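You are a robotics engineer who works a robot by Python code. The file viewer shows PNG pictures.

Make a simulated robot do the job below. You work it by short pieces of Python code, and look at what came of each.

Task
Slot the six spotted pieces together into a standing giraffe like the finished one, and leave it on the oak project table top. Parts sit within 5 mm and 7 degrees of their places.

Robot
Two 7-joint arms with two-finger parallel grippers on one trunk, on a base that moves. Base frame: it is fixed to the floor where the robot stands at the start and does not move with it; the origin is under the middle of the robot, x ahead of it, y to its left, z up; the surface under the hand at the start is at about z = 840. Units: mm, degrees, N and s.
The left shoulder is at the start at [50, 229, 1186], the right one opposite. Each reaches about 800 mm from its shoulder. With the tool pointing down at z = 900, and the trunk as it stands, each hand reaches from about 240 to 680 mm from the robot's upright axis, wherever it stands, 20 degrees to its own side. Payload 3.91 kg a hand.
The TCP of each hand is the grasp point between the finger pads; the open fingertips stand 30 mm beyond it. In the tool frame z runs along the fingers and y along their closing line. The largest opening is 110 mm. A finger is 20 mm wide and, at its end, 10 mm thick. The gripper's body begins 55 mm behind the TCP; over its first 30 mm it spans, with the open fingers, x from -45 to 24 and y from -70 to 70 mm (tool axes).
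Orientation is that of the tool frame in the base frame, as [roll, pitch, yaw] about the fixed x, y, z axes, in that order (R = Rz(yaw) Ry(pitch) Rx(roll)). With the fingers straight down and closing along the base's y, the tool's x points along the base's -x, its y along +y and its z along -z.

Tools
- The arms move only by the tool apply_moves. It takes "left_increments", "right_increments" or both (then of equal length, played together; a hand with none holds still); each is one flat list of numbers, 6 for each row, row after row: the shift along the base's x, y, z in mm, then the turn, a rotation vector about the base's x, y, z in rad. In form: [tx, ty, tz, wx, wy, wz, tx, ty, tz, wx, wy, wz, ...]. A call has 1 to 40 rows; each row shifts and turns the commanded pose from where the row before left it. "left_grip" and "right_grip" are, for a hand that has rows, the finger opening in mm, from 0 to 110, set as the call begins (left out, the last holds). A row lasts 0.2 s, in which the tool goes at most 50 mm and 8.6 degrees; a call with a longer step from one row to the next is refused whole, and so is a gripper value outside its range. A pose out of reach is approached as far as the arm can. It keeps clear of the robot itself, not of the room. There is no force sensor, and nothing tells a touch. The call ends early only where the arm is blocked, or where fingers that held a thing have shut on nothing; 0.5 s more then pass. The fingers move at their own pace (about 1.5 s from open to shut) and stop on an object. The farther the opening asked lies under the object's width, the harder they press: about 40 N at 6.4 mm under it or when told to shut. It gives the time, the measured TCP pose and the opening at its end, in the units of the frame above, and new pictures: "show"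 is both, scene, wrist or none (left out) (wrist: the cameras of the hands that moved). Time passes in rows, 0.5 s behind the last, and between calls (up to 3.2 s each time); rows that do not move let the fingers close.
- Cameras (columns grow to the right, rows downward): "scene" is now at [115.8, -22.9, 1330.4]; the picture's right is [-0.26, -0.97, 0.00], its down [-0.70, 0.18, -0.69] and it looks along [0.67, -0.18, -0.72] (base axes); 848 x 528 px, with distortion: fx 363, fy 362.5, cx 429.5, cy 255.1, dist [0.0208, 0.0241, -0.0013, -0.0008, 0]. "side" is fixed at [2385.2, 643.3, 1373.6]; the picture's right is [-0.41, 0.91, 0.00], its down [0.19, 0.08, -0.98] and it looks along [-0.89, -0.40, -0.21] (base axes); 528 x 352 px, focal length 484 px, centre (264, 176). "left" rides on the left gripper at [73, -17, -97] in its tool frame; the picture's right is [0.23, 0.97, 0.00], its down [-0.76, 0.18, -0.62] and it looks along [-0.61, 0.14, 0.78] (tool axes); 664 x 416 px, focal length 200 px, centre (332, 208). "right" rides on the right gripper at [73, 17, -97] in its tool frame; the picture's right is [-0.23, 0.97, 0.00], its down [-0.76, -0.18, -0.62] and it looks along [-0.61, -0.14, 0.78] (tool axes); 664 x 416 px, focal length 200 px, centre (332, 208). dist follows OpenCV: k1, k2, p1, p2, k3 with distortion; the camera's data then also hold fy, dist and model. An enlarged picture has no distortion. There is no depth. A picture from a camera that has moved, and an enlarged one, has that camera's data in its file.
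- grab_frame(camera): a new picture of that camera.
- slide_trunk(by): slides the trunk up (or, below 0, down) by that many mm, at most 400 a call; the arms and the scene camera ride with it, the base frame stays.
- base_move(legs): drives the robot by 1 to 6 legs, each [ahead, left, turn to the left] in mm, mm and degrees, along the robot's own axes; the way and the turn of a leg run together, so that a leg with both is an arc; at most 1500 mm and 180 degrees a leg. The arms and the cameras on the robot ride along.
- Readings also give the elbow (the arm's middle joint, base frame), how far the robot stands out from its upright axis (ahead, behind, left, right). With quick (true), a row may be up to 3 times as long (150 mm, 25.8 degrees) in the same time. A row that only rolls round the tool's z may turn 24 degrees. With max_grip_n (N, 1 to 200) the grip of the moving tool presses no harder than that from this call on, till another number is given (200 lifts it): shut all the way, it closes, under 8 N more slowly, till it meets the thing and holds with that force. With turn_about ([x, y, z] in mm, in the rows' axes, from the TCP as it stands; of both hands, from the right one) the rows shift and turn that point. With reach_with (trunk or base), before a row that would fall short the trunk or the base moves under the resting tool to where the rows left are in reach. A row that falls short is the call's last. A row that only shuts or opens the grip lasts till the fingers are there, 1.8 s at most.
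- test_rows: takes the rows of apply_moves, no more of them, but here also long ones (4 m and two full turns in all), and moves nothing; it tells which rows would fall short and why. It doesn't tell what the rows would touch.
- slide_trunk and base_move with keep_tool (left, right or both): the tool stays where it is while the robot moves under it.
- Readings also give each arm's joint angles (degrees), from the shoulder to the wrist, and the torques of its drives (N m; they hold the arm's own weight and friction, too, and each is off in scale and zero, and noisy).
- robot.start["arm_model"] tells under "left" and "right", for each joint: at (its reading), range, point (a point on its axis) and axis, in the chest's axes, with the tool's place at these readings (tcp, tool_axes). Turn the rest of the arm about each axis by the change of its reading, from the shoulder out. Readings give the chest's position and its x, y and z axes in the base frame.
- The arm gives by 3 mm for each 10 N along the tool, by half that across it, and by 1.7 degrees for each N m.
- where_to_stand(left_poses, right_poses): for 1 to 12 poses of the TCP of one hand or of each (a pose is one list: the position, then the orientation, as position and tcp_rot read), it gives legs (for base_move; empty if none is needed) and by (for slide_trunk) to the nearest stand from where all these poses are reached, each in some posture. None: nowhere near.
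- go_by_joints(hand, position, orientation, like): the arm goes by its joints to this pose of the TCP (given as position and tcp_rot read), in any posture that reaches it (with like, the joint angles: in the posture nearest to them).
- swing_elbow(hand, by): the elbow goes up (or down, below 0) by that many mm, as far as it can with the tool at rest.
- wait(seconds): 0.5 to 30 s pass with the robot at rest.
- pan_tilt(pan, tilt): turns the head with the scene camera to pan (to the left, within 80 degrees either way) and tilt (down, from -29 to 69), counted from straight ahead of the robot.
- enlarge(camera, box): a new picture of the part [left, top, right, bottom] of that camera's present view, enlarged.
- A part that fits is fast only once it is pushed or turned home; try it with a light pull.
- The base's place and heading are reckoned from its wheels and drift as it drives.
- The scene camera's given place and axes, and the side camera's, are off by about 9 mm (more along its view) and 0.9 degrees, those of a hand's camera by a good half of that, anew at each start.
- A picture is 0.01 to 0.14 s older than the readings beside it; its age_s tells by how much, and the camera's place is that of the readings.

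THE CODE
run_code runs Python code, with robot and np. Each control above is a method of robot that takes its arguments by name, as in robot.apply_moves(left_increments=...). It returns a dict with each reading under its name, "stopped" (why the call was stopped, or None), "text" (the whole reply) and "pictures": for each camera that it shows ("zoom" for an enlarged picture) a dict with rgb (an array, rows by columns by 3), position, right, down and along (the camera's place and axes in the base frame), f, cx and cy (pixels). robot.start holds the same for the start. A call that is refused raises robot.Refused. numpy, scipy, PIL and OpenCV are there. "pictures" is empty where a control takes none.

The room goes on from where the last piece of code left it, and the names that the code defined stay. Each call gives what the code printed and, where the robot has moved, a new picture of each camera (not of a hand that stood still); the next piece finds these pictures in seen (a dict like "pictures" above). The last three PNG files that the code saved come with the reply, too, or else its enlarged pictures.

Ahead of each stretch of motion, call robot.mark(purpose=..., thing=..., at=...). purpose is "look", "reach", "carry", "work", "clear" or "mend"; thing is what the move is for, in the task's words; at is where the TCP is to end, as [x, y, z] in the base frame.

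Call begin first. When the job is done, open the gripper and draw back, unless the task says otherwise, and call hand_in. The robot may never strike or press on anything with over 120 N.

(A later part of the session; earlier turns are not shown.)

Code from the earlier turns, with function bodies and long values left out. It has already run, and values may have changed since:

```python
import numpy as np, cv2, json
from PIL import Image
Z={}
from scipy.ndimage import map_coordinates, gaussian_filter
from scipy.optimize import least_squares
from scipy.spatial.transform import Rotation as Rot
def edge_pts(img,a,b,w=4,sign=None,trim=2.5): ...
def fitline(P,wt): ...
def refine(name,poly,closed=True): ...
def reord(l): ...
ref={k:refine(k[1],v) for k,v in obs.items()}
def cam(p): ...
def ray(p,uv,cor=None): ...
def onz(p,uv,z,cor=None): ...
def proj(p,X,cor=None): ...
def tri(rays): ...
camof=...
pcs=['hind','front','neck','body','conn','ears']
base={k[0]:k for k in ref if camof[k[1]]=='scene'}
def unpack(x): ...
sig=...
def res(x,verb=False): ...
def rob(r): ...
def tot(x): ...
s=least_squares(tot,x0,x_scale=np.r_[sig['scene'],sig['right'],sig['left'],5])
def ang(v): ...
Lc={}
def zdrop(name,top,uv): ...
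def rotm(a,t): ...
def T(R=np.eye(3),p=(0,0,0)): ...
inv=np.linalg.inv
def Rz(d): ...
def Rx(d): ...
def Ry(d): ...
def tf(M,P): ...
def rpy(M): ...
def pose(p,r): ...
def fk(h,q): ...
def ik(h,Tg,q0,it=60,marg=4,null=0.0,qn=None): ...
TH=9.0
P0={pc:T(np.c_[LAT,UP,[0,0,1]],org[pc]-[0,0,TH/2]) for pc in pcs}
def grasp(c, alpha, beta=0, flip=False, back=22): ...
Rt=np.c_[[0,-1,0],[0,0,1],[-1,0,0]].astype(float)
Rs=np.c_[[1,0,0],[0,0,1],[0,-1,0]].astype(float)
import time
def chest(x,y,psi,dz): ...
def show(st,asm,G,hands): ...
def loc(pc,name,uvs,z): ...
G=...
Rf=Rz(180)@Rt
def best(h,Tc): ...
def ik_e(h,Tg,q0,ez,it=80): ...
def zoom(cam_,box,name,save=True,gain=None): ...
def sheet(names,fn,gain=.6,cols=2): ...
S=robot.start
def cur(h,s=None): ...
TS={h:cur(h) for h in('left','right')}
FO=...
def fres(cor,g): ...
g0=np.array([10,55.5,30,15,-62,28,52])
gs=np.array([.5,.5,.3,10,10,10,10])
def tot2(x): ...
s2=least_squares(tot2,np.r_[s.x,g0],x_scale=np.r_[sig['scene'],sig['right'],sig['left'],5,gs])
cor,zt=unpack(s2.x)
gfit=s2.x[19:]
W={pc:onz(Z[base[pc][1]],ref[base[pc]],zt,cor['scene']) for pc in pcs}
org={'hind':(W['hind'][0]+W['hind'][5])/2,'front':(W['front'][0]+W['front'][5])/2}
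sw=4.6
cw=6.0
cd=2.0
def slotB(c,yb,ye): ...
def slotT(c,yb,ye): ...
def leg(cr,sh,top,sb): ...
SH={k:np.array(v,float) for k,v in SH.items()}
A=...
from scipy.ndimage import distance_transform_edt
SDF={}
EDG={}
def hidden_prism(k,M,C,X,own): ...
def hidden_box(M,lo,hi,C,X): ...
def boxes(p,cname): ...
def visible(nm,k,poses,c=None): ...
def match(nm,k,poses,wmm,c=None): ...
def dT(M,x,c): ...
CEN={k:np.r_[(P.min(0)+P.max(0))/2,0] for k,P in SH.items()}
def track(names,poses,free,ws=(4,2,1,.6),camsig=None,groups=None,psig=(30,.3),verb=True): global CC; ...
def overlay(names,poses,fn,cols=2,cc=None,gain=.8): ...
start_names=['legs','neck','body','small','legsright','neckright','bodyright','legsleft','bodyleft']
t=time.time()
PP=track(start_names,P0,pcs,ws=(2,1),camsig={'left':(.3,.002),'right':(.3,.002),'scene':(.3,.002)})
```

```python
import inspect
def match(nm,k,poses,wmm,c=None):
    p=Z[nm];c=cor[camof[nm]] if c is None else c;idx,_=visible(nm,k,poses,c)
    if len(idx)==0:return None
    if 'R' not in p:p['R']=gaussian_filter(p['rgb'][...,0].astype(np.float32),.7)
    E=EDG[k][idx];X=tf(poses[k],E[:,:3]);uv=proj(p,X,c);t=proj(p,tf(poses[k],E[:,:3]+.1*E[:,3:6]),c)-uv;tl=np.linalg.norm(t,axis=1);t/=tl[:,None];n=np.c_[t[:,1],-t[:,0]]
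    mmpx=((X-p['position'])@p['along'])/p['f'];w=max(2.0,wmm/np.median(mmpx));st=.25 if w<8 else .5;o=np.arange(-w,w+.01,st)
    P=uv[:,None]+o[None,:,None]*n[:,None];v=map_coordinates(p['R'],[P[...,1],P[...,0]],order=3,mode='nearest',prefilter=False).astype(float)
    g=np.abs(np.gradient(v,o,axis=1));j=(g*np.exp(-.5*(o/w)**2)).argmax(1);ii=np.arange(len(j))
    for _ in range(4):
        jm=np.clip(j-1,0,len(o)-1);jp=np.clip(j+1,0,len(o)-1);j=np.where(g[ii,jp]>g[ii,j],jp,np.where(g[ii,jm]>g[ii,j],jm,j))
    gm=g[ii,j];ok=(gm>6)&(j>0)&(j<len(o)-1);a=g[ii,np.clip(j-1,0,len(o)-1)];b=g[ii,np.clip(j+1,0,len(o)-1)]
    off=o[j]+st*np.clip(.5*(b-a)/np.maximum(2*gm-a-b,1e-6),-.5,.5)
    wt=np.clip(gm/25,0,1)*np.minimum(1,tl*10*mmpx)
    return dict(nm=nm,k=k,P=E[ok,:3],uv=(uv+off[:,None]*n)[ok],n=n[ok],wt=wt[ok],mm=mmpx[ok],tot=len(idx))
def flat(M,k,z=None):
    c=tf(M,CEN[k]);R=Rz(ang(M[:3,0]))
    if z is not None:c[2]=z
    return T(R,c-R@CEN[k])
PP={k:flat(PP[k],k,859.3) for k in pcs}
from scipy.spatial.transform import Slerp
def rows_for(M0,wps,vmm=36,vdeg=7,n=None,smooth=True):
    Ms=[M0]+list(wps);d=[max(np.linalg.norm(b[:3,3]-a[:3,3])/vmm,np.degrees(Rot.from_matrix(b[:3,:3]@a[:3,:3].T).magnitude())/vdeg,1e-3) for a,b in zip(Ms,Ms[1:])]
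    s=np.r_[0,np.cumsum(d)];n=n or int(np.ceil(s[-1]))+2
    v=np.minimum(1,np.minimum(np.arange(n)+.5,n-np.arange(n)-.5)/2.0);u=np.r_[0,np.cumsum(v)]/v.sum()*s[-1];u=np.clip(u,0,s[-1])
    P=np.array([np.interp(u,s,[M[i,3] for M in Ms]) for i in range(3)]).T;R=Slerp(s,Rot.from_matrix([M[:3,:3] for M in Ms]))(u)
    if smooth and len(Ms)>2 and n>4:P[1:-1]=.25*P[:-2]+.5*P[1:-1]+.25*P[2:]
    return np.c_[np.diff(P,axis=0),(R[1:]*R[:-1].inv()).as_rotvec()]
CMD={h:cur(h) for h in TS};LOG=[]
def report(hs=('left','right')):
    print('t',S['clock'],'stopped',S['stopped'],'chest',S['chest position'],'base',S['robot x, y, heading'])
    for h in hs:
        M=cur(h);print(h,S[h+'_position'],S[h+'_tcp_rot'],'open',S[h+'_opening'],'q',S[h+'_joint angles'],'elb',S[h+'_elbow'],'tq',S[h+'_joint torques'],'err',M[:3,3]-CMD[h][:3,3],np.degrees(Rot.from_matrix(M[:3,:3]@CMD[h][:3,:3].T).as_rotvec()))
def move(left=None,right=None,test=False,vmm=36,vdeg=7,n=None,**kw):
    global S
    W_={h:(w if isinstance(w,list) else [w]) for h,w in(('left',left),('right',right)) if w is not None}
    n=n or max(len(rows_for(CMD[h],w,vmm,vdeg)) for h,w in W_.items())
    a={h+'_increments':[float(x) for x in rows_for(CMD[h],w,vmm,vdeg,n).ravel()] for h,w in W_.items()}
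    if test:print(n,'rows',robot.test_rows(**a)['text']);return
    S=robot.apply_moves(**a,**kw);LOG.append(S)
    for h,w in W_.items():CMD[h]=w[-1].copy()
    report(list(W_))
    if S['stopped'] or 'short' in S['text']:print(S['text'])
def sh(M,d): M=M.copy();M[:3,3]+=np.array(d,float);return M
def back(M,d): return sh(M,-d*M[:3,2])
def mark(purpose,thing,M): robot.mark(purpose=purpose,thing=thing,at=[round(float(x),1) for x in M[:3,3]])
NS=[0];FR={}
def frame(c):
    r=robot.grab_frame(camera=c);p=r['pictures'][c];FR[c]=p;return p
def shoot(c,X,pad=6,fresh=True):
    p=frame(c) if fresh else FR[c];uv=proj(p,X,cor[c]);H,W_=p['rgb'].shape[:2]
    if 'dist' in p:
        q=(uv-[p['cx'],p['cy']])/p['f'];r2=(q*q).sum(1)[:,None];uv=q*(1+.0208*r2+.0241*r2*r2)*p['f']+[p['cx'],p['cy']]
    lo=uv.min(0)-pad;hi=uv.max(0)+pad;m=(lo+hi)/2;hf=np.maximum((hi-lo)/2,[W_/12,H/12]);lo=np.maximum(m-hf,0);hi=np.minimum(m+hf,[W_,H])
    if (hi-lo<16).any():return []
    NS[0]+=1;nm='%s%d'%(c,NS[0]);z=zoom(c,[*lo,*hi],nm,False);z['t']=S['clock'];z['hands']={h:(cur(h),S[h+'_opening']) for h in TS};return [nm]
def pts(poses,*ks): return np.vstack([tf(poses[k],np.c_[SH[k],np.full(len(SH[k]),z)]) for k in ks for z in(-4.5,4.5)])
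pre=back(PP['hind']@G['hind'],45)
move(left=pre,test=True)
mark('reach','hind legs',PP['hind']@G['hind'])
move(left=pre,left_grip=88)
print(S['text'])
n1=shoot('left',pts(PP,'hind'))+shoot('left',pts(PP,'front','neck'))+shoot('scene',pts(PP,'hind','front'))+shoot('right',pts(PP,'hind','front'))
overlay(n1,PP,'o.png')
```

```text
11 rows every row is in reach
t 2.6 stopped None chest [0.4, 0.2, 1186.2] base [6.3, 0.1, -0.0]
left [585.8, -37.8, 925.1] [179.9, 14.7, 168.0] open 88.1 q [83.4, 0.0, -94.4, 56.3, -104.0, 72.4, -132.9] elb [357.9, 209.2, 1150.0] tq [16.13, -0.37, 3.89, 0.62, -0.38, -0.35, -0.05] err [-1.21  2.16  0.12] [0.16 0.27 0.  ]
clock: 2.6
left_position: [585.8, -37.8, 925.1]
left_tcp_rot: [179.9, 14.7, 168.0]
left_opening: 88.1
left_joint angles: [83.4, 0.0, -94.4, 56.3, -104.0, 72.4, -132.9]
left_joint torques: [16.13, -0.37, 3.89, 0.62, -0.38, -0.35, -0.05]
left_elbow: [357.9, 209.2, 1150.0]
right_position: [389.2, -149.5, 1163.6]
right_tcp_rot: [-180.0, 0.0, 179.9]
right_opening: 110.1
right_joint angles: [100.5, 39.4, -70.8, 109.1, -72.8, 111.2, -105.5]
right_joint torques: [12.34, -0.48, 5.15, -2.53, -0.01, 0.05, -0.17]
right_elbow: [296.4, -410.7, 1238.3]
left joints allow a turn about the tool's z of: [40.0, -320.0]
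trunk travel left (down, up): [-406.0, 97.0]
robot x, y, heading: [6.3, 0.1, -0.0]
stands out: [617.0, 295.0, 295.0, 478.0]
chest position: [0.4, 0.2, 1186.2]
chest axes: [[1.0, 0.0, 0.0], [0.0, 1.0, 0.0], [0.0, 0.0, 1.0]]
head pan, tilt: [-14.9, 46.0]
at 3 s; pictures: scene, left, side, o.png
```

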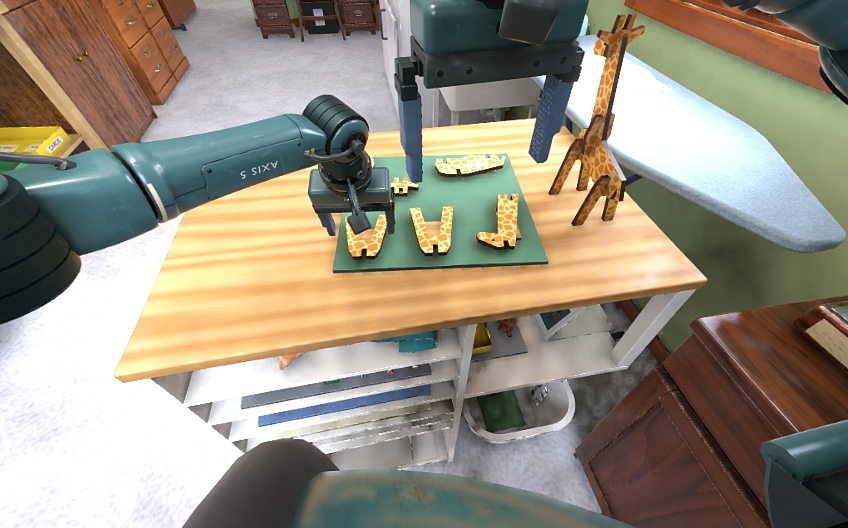

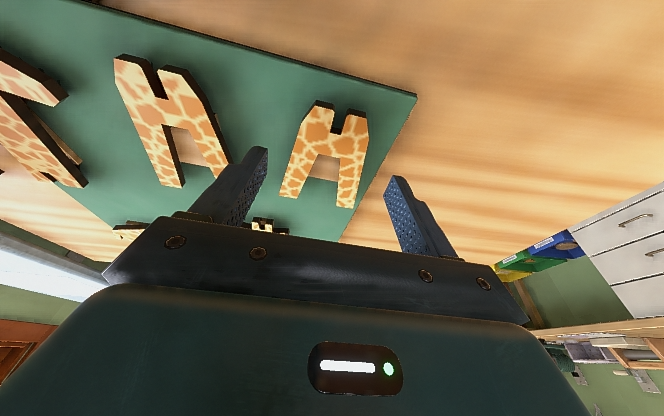

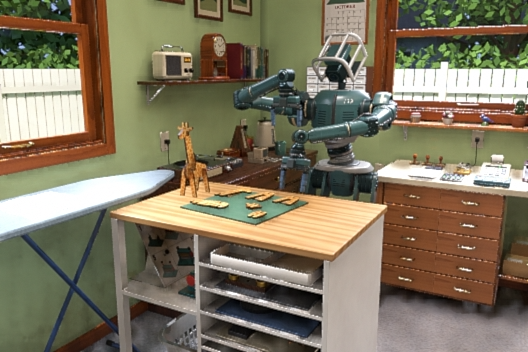

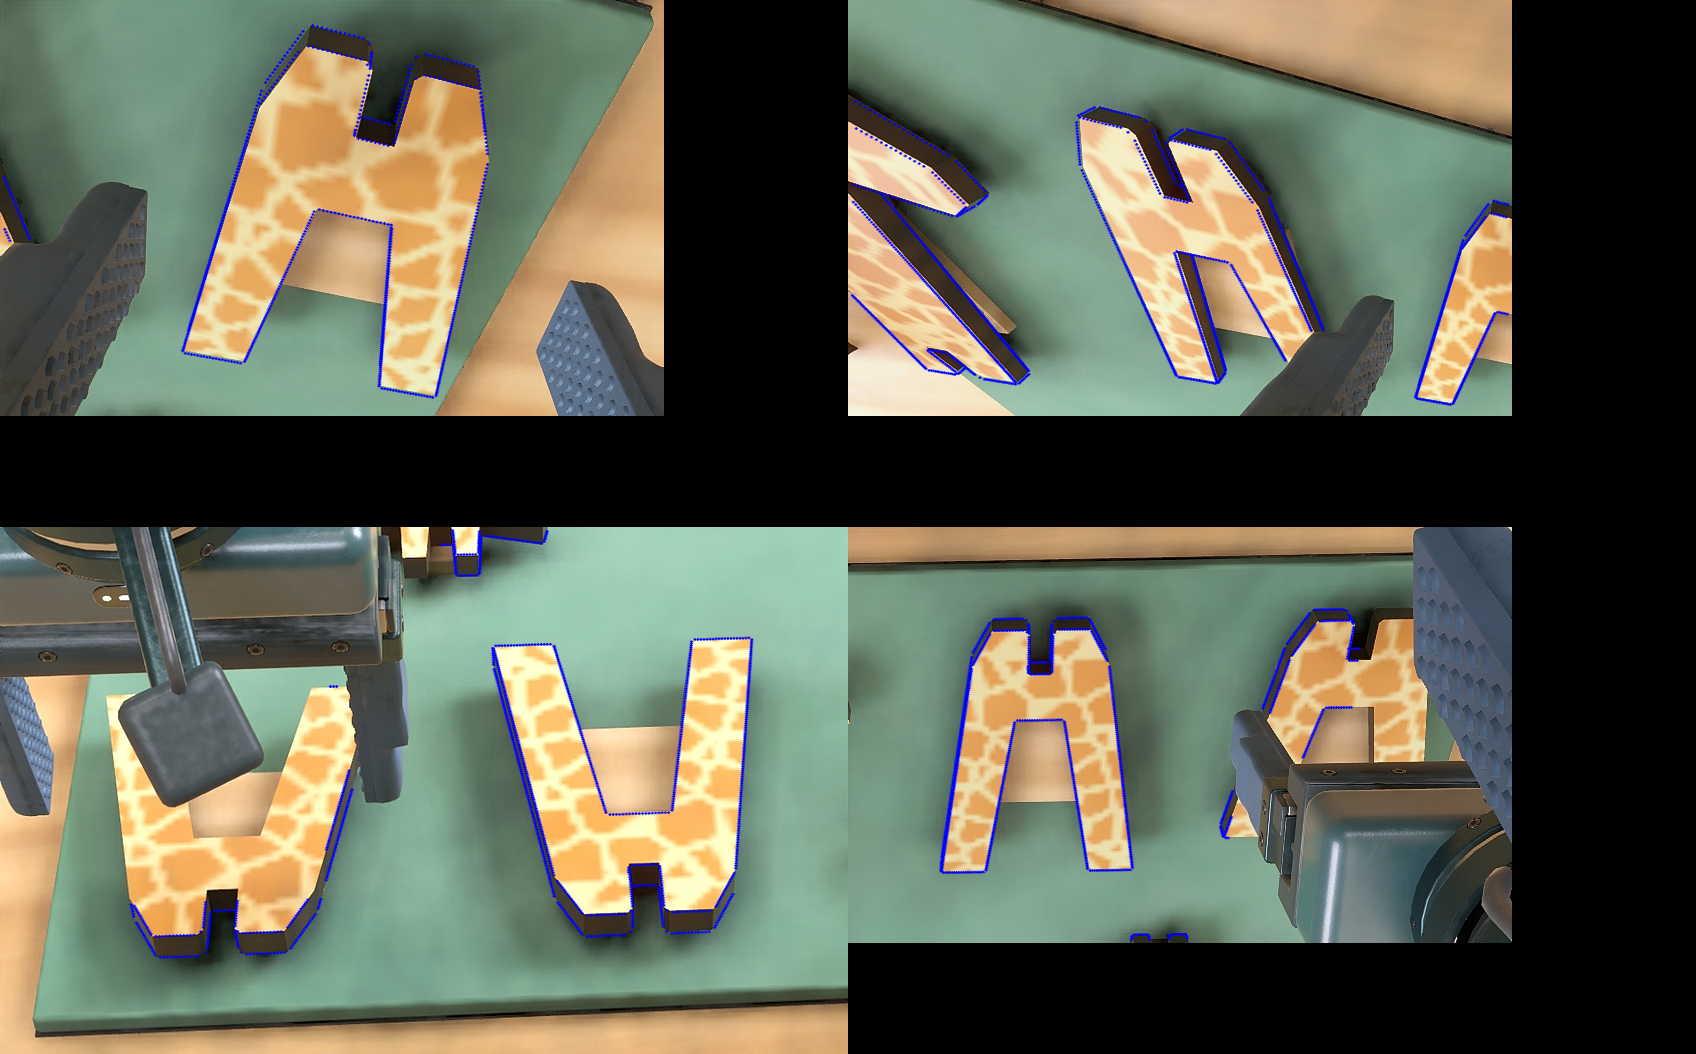

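```python
r=robot.grab_frame(camera='left');print(r['text']);p=r['pictures']['left'];print(p['position'],Z[n1[0]]['position'],S['pictures']['left']['position'] if S['pictures'] else None)
def camT(p):
    C,R=cam(p);return T(R,C)
np.set_printoptions(precision=4)
print(inv(TS['left'])@camT(robot.start['pictures']['left']));print(inv(cur('left'))@camT(p));print(inv(TS['right'])@camT(robot.start['pictures']['right']));print(inv(cur('right'))@camT(Z[n1[3]]))
np.set_printoptions(precision=2)
n2=shoot('left',pts(PP,'hind'))+shoot('left',pts(PP,'front'))
Q=track(n2,PP,['hind','front'],ws=(2,1,.6))
for k in('hind','front'):print(k,tf(Q[k],CEN[k]),rpy(Q[k]))
```

```text
taken
[ 488.6  -34.  1000.7] [ 488.6  -34.  1000.7] None
[[  0.2267  -0.762   -0.6065  72.1271]
 [  0.974    0.1759   0.143  -15.6448]
 [ -0.0023  -0.6232   0.7821 -97.7728]
 [  0.       0.       0.       1.    ]]
[[  0.2268  -0.7599  -0.6092  73.544 ]
 [  0.9739   0.177    0.1418 -16.3219]
 [  0.0001  -0.6255   0.7802 -97.4808]
 [  0.       0.       0.       1.    ]]
[[ -0.2251  -0.7625  -0.6066  73.2303]
 [  0.9743  -0.1771  -0.139   17.2722]
 [ -0.0014  -0.6223   0.7828 -96.    ]
 [  0.       0.       0.       1.    ]]
[[ -0.2249  -0.7624  -0.6067  73.2303]
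 [  0.9744  -0.1768  -0.139   17.2722]
 [ -0.0013  -0.6224   0.7827 -96.    ]
 [  0.       0.       0.       1.    ]]
   left5 hind 335 / 373 med 0.03 in 0.99
   left5 front 13 / 33 med 0.03 in 1.00
   left6 hind 48 / 48 med 0.03 in 1.00
   left6 front 533 / 658 med 0.04 in 0.99
   ['hind'] [ 0.71  0.18 -1.29] [-0.12  0.3  -0.24] sd [0.23 0.05 0.29] [0.19 0.18 0.07]
   ['front'] [ 0.14  0.31 -0.85] [-0.21  0.39 -0.29] sd [0.19 0.36 0.4 ] [0.21 0.13 0.12]
hind [615.7  -45.71 858.01] [ 0.27  0.18 77.78]
front [ 598.93 -169.79  858.45] [ 0.34  0.29 77.74]
at 3 s; pictures: 105_zoom.png, 107_zoom.png
```

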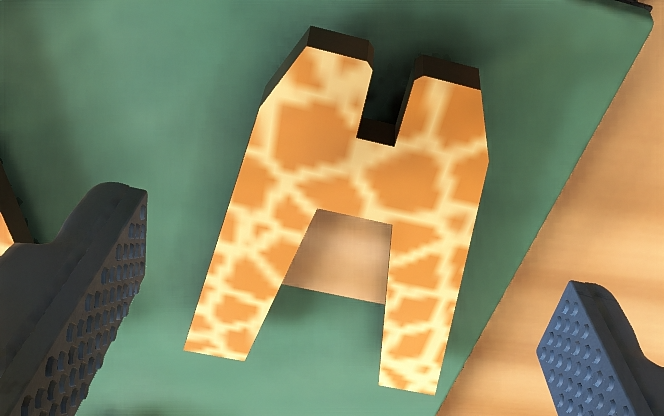

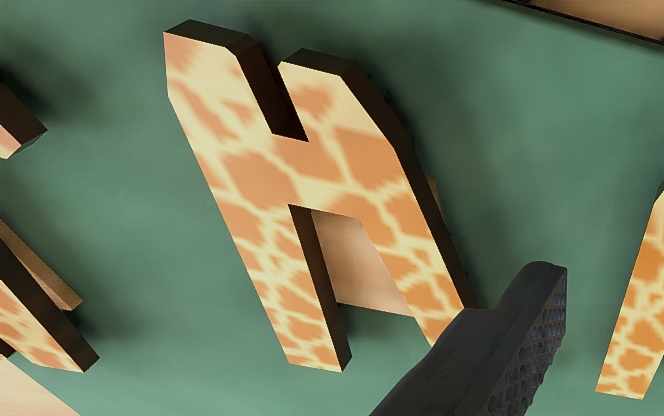

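```python
def camC(p,c): return camT(p)@T(Rot.from_rotvec(c[3:]).as_matrix(),c[:3])
EH={h:inv(TS[h])@camC(robot.start['pictures'][h],cor[h]) for h in TS}
def toolcam(h,p=None,c=None): return camC(frame(h) if p is None else p,cor[h] if c is None else c)@inv(EH[h])
def aim(h,target,now):
    return T(target[:3,:3]@now[:3,:3].T@CMD[h][:3,:3],CMD[h][:3,3]+target[:3,3]-now[:3,3])
def diff(a,b): return (a[:3,3]-b[:3,3]).round(2),np.degrees(Rot.from_matrix(a[:3,:3]@b[:3,:3].T).as_rotvec()).round(2)
def grip(h,o,n=1,**kw):
    global S
    S=robot.apply_moves(**{h+'_increments':[0.]*(6*n),h+'_grip':o},**kw);LOG.append(S);report([h])
now=toolcam('left');tg=flat(Q['hind'],'hind')@G['hind'];print(diff(now,cur('left')),diff(tg,now))
move(left=aim('left',tg,now),vmm=20)
grip('left',0,max_grip_n=20)
n2=shoot('left',pts(Q,'hind'))+shoot('left',pts(Q,'front'))
Q2=track(n2,Q,['hind','front'],ws=(3,2,1,.6))
for k in('hind','front'):print(k,tf(Q2[k],CEN[k]),rpy(Q2[k]))
Gm={'hind':inv(Q2['hind'])@toolcam('left')};print(diff(Gm['hind'],G['hind']),diff(toolcam('left'),cur('left')))
overlay(n2,Q2,'o.png')
```

```text
(array([-1.18, -0.6 , -0.34]), array([-0.13, -0.17, -0.02])) (array([ 14.51,  -3.72, -44.53]), array([-0.03, -0.1 , -0.23]))
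t 3.9 stopped None chest [0.4, 0.2, 1186.2] base [6.3, 0.1, -0.0]
left [602.1, -45.0, 881.1] [-180.0, 14.7, 168.0] open 88.1 q [78.9, -5.4, -95.5, 44.0, -104.5, 67.7, -138.7] elb [349.1, 180.3, 1126.9] tq [16.18, -1.56, 3.23, 1.02, -0.27, -0.36, 0.0] err [ 0.57 -1.32  0.64] [0.09 0.39 0.21]
t 5.3 stopped None chest [0.4, 0.2, 1186.2] base [6.3, 0.1, -0.0]
left [601.6, -45.2, 881.1] [179.9, 15.3, 167.6] open 66.0 q [78.9, -5.0, -95.7, 44.9, -104.8, 67.3, -138.4] elb [350.3, 183.5, 1124.4] tq [15.98, -1.45, 3.16, 0.38, -0.17, -0.14, -0.02] err [ 0.07 -1.52  0.64] [ 0.06 -0.21 -0.17]
   left7 hind 330 / 373 med 0.03 in 0.98
   left8 hind 77 / 87 med 0.03 in 0.99
   left8 front 545 / 623 med 0.04 in 0.99
   ['hind'] [ 1.12 -0.97  0.52] [-0.08  0.   -0.39] sd [0.18 0.05 0.2 ] [0.16 0.15 0.07]
   ['front'] [2.13 1.4  0.62] [ 0.02 -0.13  0.3 ] sd [0.13 0.37 0.32] [0.14 0.21 0.24]
hind [616.82 -46.68 858.53] [ 0.26  0.26 77.39]
front [ 601.07 -168.39  859.06] [ 0.22  0.24 78.04]
(array([-0.04, -0.55,  0.49]), array([-0.51, -0.17,  0.36])) (array([-0.67,  2.14,  0.22]), array([-0.17,  0.09,  0.12]))
at 5 s; pictures: scene, left, side, o.png
```

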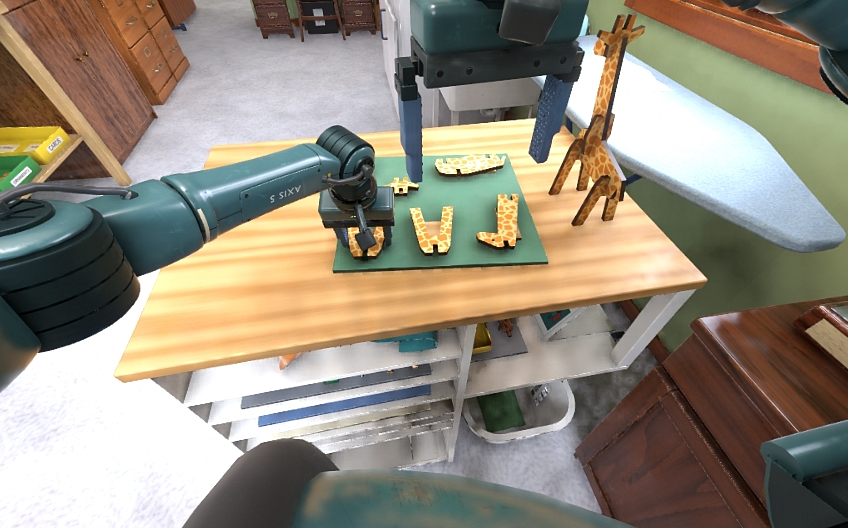

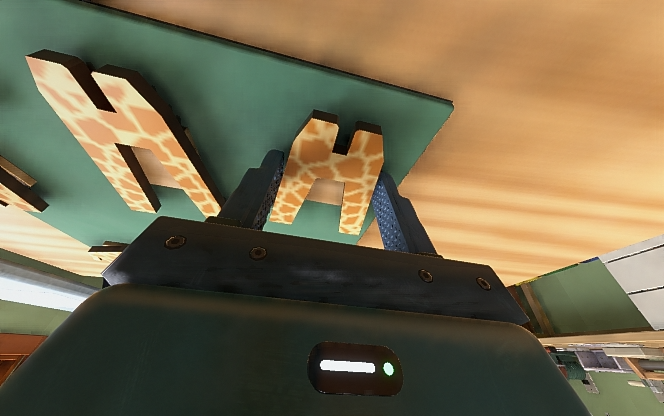

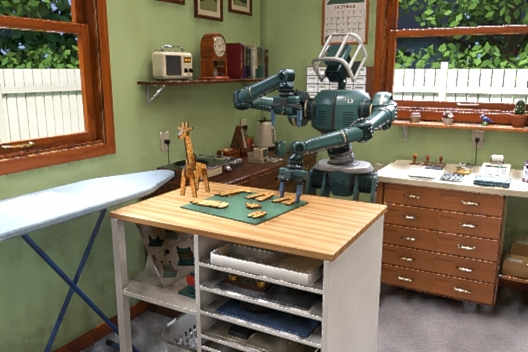

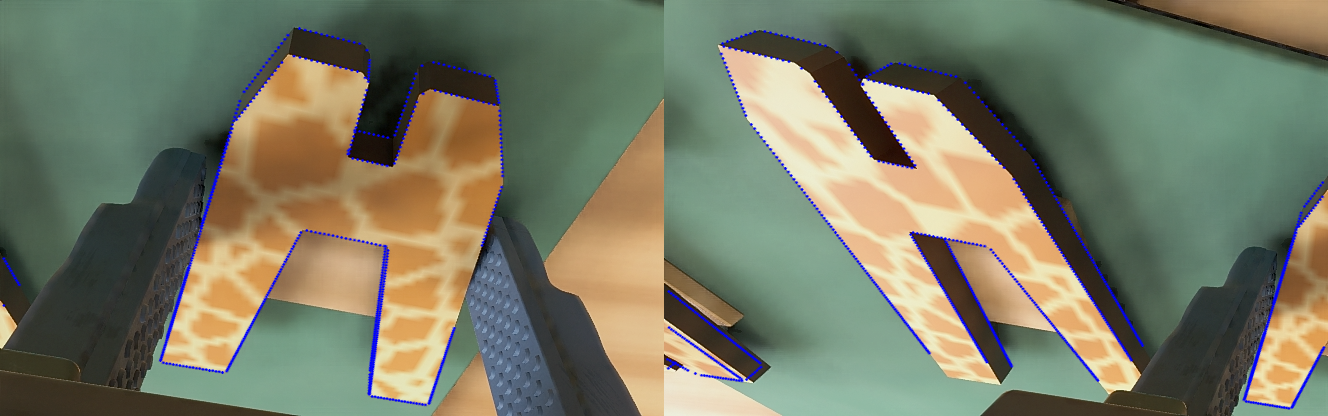

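```python
def hand_cloud(h,o=90):
    o=o/2;sy=17 if h=='right' else -17
    B=[((-10,o,-55),(10,o+11,30)),((-10,-o-11,-55),(10,-o,30)),((-20,-72,-85),(24,72,-55)),((-45,-70,-130),(26,70,-60)),((58,sy-22,-125),(100,sy+22,-82)),((-40,-40,-235),(40,40,-130))]
    out=[]
    for lo,hi in B:
        g=np.meshgrid(*[np.linspace(a,b,max(2,int((b-a)/10)+1)) for a,b in zip(lo,hi)]);out.append(np.stack([x.ravel() for x in g],1))
    return np.vstack(out)
from scipy.spatial import cKDTree
def path(h,w,n=None,vmm=36,vdeg=7):
    rows=rows_for(CMD[h],w if isinstance(w,list) else [w],vmm,vdeg,n);M=CMD[h].copy();out=[M.copy()]
    for r in rows:
        M=T(Rot.from_rotvec(r[3:]).as_matrix()@M[:3,:3],M[:3,3]+r[:3]);out.append(M)
    return out
def cloud(h,M,held=None,o=90):
    X=tf(M,hand_cloud(h,o))
    return X if held is None else np.vstack([X,tf(M@inv(Gm[held]),EDG[held][::4,:3])])
ZT=840.0
TA=T(Rz(-60),[655,72,ZT]);st2=(95,-10,23,0);B12=chest(6.3,.1,0,0)@inv(chest(*st2))
carL=B12@sh(TA@T(p=[-45,0,0])@A['hind']@Gm['hind'],[0,0,60])
preR=back(sh(PP['front'],[.5,.3,-.6])@G['front'],45)
wl=[sh(CMD['left'],[0,0,30]),T(Slerp([0,1],Rot.from_matrix([CMD['left'][:3,:3],carL[:3,:3]]))(.35).as_matrix(),CMD['left'][:3,3]+[-18,22,85]),carL]
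n=len(rows_for(CMD['left'],wl))
for a,b in zip(path('left',wl,n),path('right',preR,n)):
    X=cloud('left',a,'hind',66);Y=cloud('right',b);print(a[:3,3].round(),b[:3,3].round(),round(X[:,2].min()),round(cKDTree(X).query(Y)[0].min()))
move(left=wl,right=preR,test=True)
```

```text
[602. -44. 880.] [ 389. -150. 1164.] 849 108
[601. -44. 893.] [ 391. -150. 1161.] 861 101
[601. -42. 908.] [ 398. -150. 1152.] 876 94
[598. -40. 920.] [ 407. -151. 1140.] 885 87
[596. -37. 928.] [ 416. -152. 1128.] 888 83
[593. -33. 936.] [ 425. -152. 1116.] 890 70
[590. -30. 945.] [ 434. -153. 1104.] 892 65
[588. -27. 953.] [ 443. -154. 1092.] 894 60
[585. -23. 960.] [ 452. -154. 1080.] 896 60
[582. -20. 965.] [ 461. -155. 1068.] 895 60
[578. -16. 966.] [ 470. -156. 1056.] 892 58
[574. -12. 966.] [ 479. -157. 1044.] 889 58
[570.  -9. 967.] [ 488. -157. 1032.] 886 64
[566.  -5. 967.] [ 497. -158. 1020.] 885 67
[561.  -1. 968.] [ 506. -159. 1008.] 884 69
[557.   3. 968.] [ 515. -159.  996.] 884 72
[553.   6. 968.] [ 524. -160.  984.] 884 72
[549.  10. 969.] [ 533. -161.  972.] 886 69
[545.  14. 969.] [ 542. -161.  960.] 888 69
[541.  18. 970.] [ 551. -162.  948.] 891 73
[537.  21. 970.] [ 560. -163.  936.] 895 77
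[535.  24. 970.] [ 567. -163.  927.] 899 82
[533.  25. 970.] [ 569. -163.  924.] 900 83
22 rows every row is in reach
at 5 s; pictures: scene, side
```

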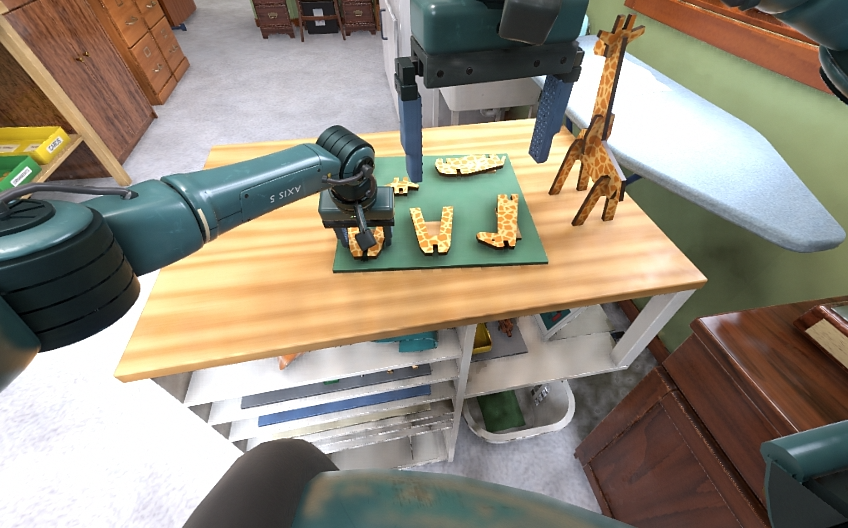

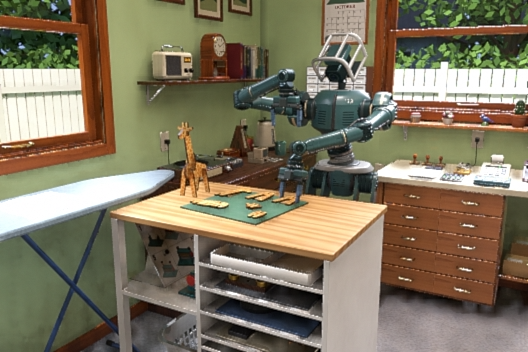

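```python
mark('carry','hind legs',carL)
move(left=wl,right=preR,right_grip=88)
PZ={k:sh(PP[k],[.5,.3,-.6]) for k in pcs};PZ['hind']=toolcam('left')@inv(Gm['hind'])
n3=shoot('right',pts(PZ,'front'))+shoot('right',pts(PZ,'neck'))+shoot('right',pts(PZ,'hind'))+shoot('left',pts(PZ,'hind'))+shoot('scene',pts(PZ,'hind'))+shoot('scene',pts(PZ,'neck','body'))+shoot('scene',pts(PZ,'front'))
CS={'left':(.9,.003),'right':(.9,.003),'scene':(.3,.001)}
Q=track(n3,PZ,['hind','front','neck','body'],ws=(4,2,1,.6),camsig=CS)
for k in('hind','front','neck','body'):print(k,tf(Q[k],CEN[k]),rpy(Q[k]))
g=inv(Q['hind'])@toolcam('left',Z[n3[3]],CC[n3[3]]);print(diff(g,Gm['hind']))
overlay(n3[:6],Q,'o.png',cc=CC)
```

```text
t 10.2 stopped None chest [-0.4, -0.1, 1184.2] base [6.3, 0.1, -0.0]
left [534.3, 26.0, 972.6] [178.4, -74.5, -81.8] open 66.0 q [50.7, 32.5, -57.6, 80.9, -56.7, 48.0, -71.5] elb [267.4, 380.9, 1022.1] tq [13.12, 1.64, 4.8, 4.46, 0.54, -0.5, -0.04] err [1.12 0.78 2.2 ] [-0.02  0.07 -0.17]
right [569.1, -161.7, 923.1] [180.0, 15.0, 168.2] open 88.3 q [83.0, 31.5, -93.7, 82.8, -108.9, 75.5, -113.7] elb [322.7, -375.0, 1149.9] tq [16.05, 0.1, 5.74, -0.98, -0.24, 0.0, -0.1] err [-0.26  1.75 -1.28] [ 0.   -0.    0.18]
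   right9 front 361 / 416 med 0.03 in 0.99
   right9 neck 51 / 61 med 0.02 in 1.00
   right10 neck 414 / 504 med 0.03 in 0.94
   right11 hind 15 / 25 med 0.42 in 0.60
   right11 front 332 / 348 med 0.09 in 1.00
   right11 neck 400 / 469 med 0.17 in 0.98
   left12 hind 362 / 383 med 0.04 in 0.95
   left12 front 286 / 354 med 0.09 in 1.00
   left12 neck 102 / 118 med 0.15 in 0.95
   scene13 hind 440 / 474 med 0.03 in 0.97
   scene14 front 103 / 118 med 0.03 in 0.99
   scene14 neck 430 / 500 med 0.04 in 0.97
   scene14 body 89 / 139 med 0.06 in 0.93
   scene15 front 125 / 159 med 0.04 in 1.00
   scene15 neck 127 / 168 med 0.04 in 0.97
   ['hind'] [-1.95 -0.69 -0.37] [0.26 0.38 0.06] sd [0.51 0.46 0.47] [0.07 0.12 0.09]
   ['front'] [ 0.77 -0.62  1.61] [-0.26  0.15 -0.06] sd [0.56 0.54 0.56] [0.14 0.15 0.09]
   ['neck'] [ 0.61 -0.37  2.17] [-0.08  0.2   0.06] sd [0.6  0.57 0.61] [0.12 0.1  0.07]
   ['body'] [ 9.47 -6.38 -5.77] [1.3  2.33 2.26] sd [13.59  7.62  9.51] [2.58 0.91 3.09]
   ('left', 10.2) [ 1.18 -0.46  0.7 ] [-0.25  0.31 -0.17] sd [0.6  0.47 0.47] [0.06 0.1  0.09]
   ('right', 10.2) [ 0.59 -1.28  0.32] [-0.08 -0.    0.04] sd [0.49 0.51 0.48] [0.1  0.09 0.08]
   ('scene', 10.2) [-0.05 -0.19 -0.01] [ 0.09 -0.01 -0.01] sd [0.28 0.28 0.29] [0.05 0.04 0.05]
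hind [536.07   3.42 956.69] [  89.7    -0.33 -172.89]
front [ 600.06 -170.42  860.31] [ 0.09  0.29 77.96]
neck [ 593.16 -301.21  860.87] [ 0.18  0.12 78.05]
body [ 795.08 -319.73  852.93] [ 2.53 -0.86 80.82]
(array([-0.05,  0.03,  0.07]), array([ 0.08, -0.15,  0.02]))
at 10 s; pictures: scene, right, left, side, o.png
```

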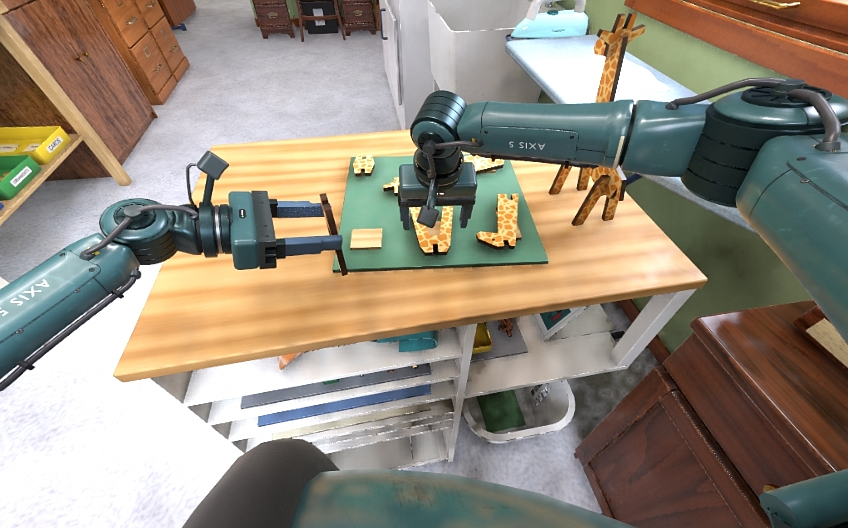

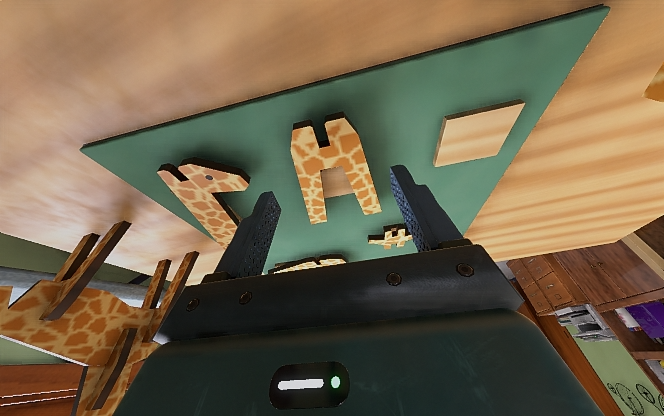

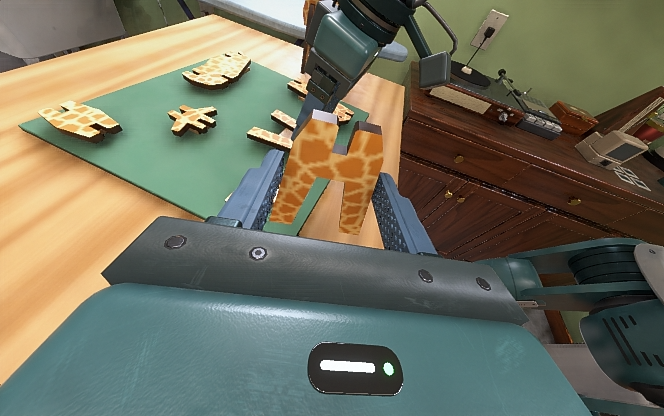

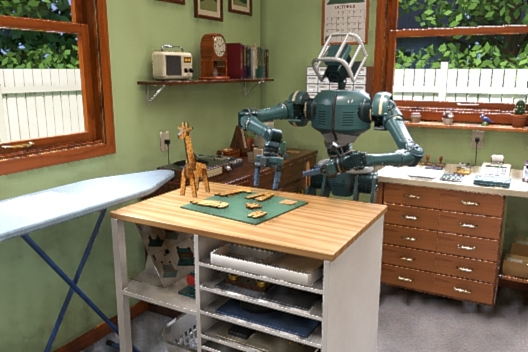

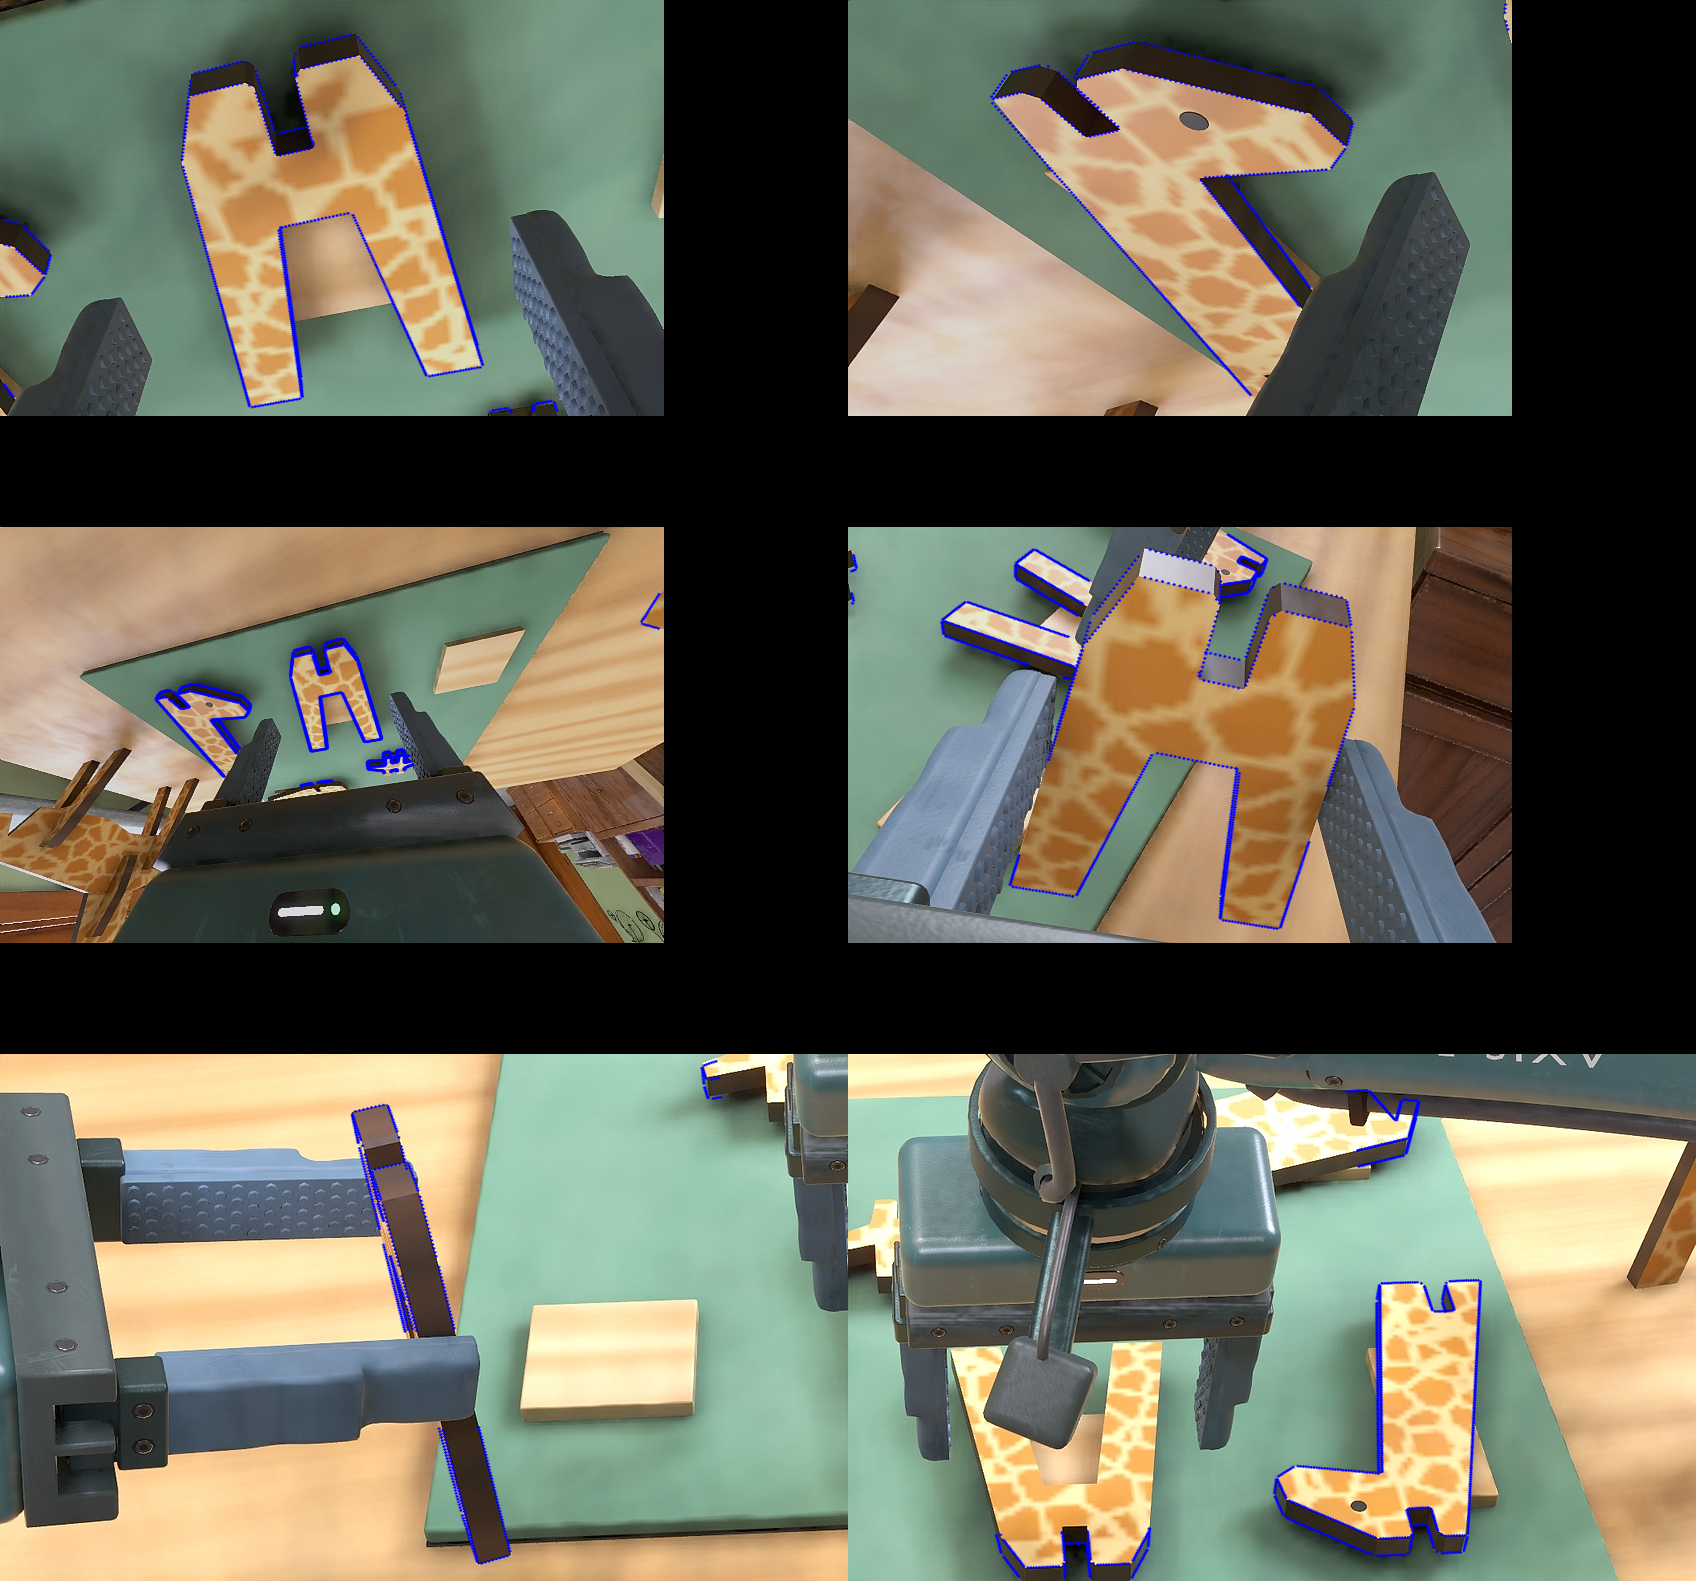

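```python
CS={'left':(.9,.003),'right':(.9,.003),'scene':(.9,.002)}
now=toolcam('right',Z[n3[0]],CC[n3[0]]);tg=flat(Q['front'],'front')@G['front'];print(diff(now,cur('right')),diff(tg,now))
mark('reach','front legs',tg)
c=aim('right',tg,now);c[:3,3]=.5*c[:3,3]+.5*(tg[:3,3]+[-.7,.3,-1.0]);print(diff(c,tg))
move(right=c,vmm=20)
grip('right',0,max_grip_n=20)
PZ['front']=Q['front'];PZ['hind']=Q['hind']
n4=shoot('right',pts(PZ,'front'))
Q2=track(n4,PZ,['front'],ws=(3,2,1,.6))
Gm['front']=inv(Q2['front'])@toolcam('right');print(diff(Gm['front'],G['front']))
carR=B12@sh(TA@A['front']@Gm['front'],[0,0,60])
wr=[sh(CMD['right'],[0,0,35]),T(Slerp([0,1],Rot.from_matrix([CMD['right'][:3,:3],carR[:3,:3]]))(.35).as_matrix(),CMD['right'][:3,3]+[-12,-3,95]),carR]
for b in path('right',wr):
    X=cloud('left',CMD['left'],'hind',66);Y=cloud('right',b,'front',66);print(b[:3,3].round(),round(Y[:,2].min()),round(cKDTree(X).query(Y)[0].min()))
move(right=wr,test=True)
overlay(n4,Q2,'o.png')
```

```text
(array([ 0.01, -2.32,  0.8 ]), array([-0.03, -0.08, -0.03])) (array([ 12.41,  -2.45, -41.37]), array([ 0.03,  0.08, -0.21]))
(array([-0.23,  0.43, -0.26]), array([ 0.03,  0.08, -0.15]))
t 11.4 stopped None chest [-0.3, 0.0, 1184.2] base [6.3, 0.1, -0.0]
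right [581.8, -166.5, 880.9] [-179.9, 14.8, 167.7] open 88.3 q [79.1, 28.9, -95.0, 76.2, -110.6, 71.1, -115.6] elb [324.2, -361.3, 1130.5] tq [16.25, -0.41, 5.47, -1.07, -0.21, -0.14, -0.13] err [ 0.5  -0.46 -1.37] [-0.08  0.14 -0.14]
t 12.8 stopped None chest [-0.4, -0.1, 1184.2] base [6.3, 0.1, -0.0]
right [581.8, -166.6, 880.9] [-179.9, 14.8, 167.7] open 65.5 q [79.1, 28.9, -95.0, 76.2, -110.6, 71.0, -115.6] elb [324.2, -361.3, 1130.5] tq [16.01, -0.13, 5.72, -1.24, -0.14, -0.08, -0.15] err [ 0.5  -0.56 -1.37] [-0.08  0.14 -0.14]
   right16 front 354 / 430 med 0.03 in 0.99
   ['front'] [-0.62 -0.78  0.42] [ 0.18  0.23 -0.06] sd [0.2  0.12 0.22] [0.19 0.12 0.07]
(array([ 0.11,  0.29, -0.77]), array([-0.2 , -0.05, -0.33]))
[ 581. -166.  882.] 851 85
[ 581. -166.  895.] 864 86
[ 581. -166.  913.] 882 86
[ 579. -167.  928.] 894 90
[ 577. -167.  939.] 897 97
[ 575. -168.  949.] 899 107
[ 573. -168.  960.] 902 117
[ 571. -169.  970.] 904 119
[ 569. -169.  976.] 904 118
[ 568. -168.  978.] 900 117
[ 566. -168.  978.] 896 117
[ 565. -168.  979.] 892 118
[ 564. -167.  979.] 890 118
[ 563. -167.  979.] 889 119
[ 561. -166.  980.] 889 121
[ 560. -166.  980.] 890 122
[ 559. -165.  980.] 892 124
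[ 558. -165.  981.] 896 126
[ 557. -165.  981.] 899 128
[ 557. -165.  981.] 900 128
19 rows every row is in reach
at 13 s; pictures: scene, right, side, o.png
```

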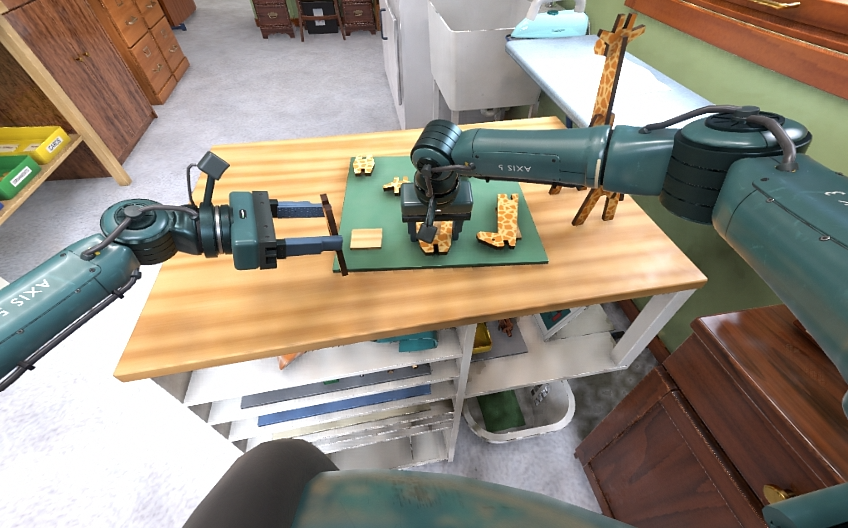

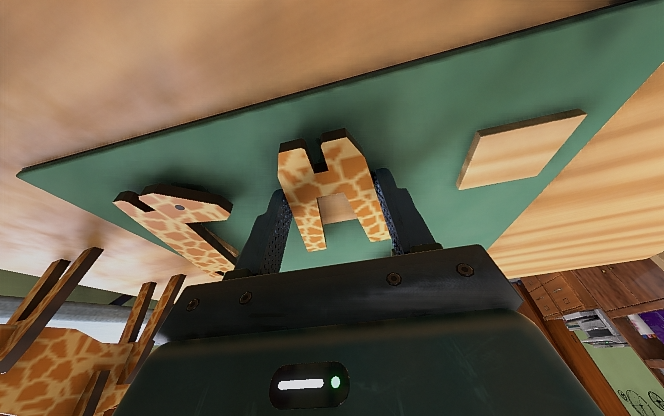

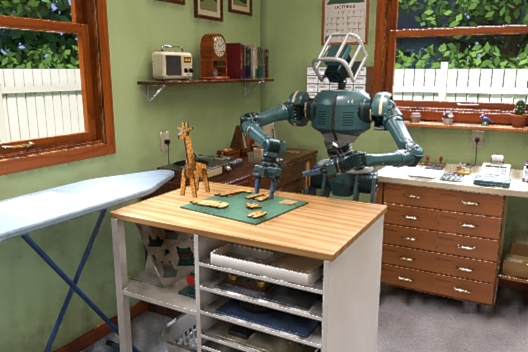

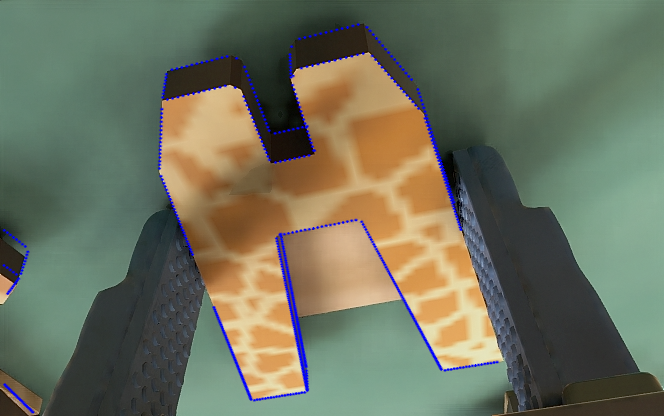

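```python
camof.update(girlow='scene',girtop='scene',gir='scene',matright='right',girside2='side',matside='side')
f=np.vstack([onz(Z['girlow'],uv,841,cor['scene']) for uv in [(251,370),(393,349),(343,491),(495,467)]]);print(f)
a=(f[0]+f[1])/2;b=(f[2]+f[3])/2;TM=T(Rz(ang(a-b)),a)@T(p=[4.5,0,0])
QM=track(['girlow','girtop','rf1'],{k:TM@A[k] for k in pcs},[pcs],ws=(4,2,1,.6))
TM=QM['front']@inv(A['front']);print(TM[:3,3],rpy(TM))
MOD=np.vstack([tf(QM[k],EDG[k][::4,:3]) for k in pcs]);modtree=cKDTree(MOD)
overlay(['girlow','girtop'],QM,'o.png')
w=carR[:3,3]-190*carR[:3,2];print(w,modtree.query(w)[0])
```

```text
[[ 658.71 -448.35  841.  ]
 [ 655.6  -534.85  841.  ]
 [ 557.48 -445.66  841.  ]
 [ 553.69 -530.96  841.  ]]
   girlow hind 539 / 539 med 0.03 in 1.00
   girlow front 582 / 589 med 0.04 in 1.00
   girlow neck 190 / 190 med 0.04 in 1.00
   girlow body 414 / 468 med 0.05 in 0.95
   girlow conn 234 / 256 med 0.04 in 0.99
   girtop neck 131 / 131 med 0.03 in 1.00
   girtop conn 67 / 68 med 0.05 in 0.99
   rf1 hind 491 / 491 med 0.04 in 1.00
   rf1 body 71 / 75 med 0.07 in 1.00
   ['hind', 'front', 'neck', 'body', 'conn', 'ears'] [ 1.23  0.15 -0.73] [-0.09  0.42 -0.6 ] sd [0.15 0.15 0.14] [0.04 0.05 0.03]
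[ 661.79 -492.14  840.06] [-0.11  0.41 -2.45]
[ 579.02 -346.48 1031.04] 138.39575664918124
at 13 s; pictures: o.png
```

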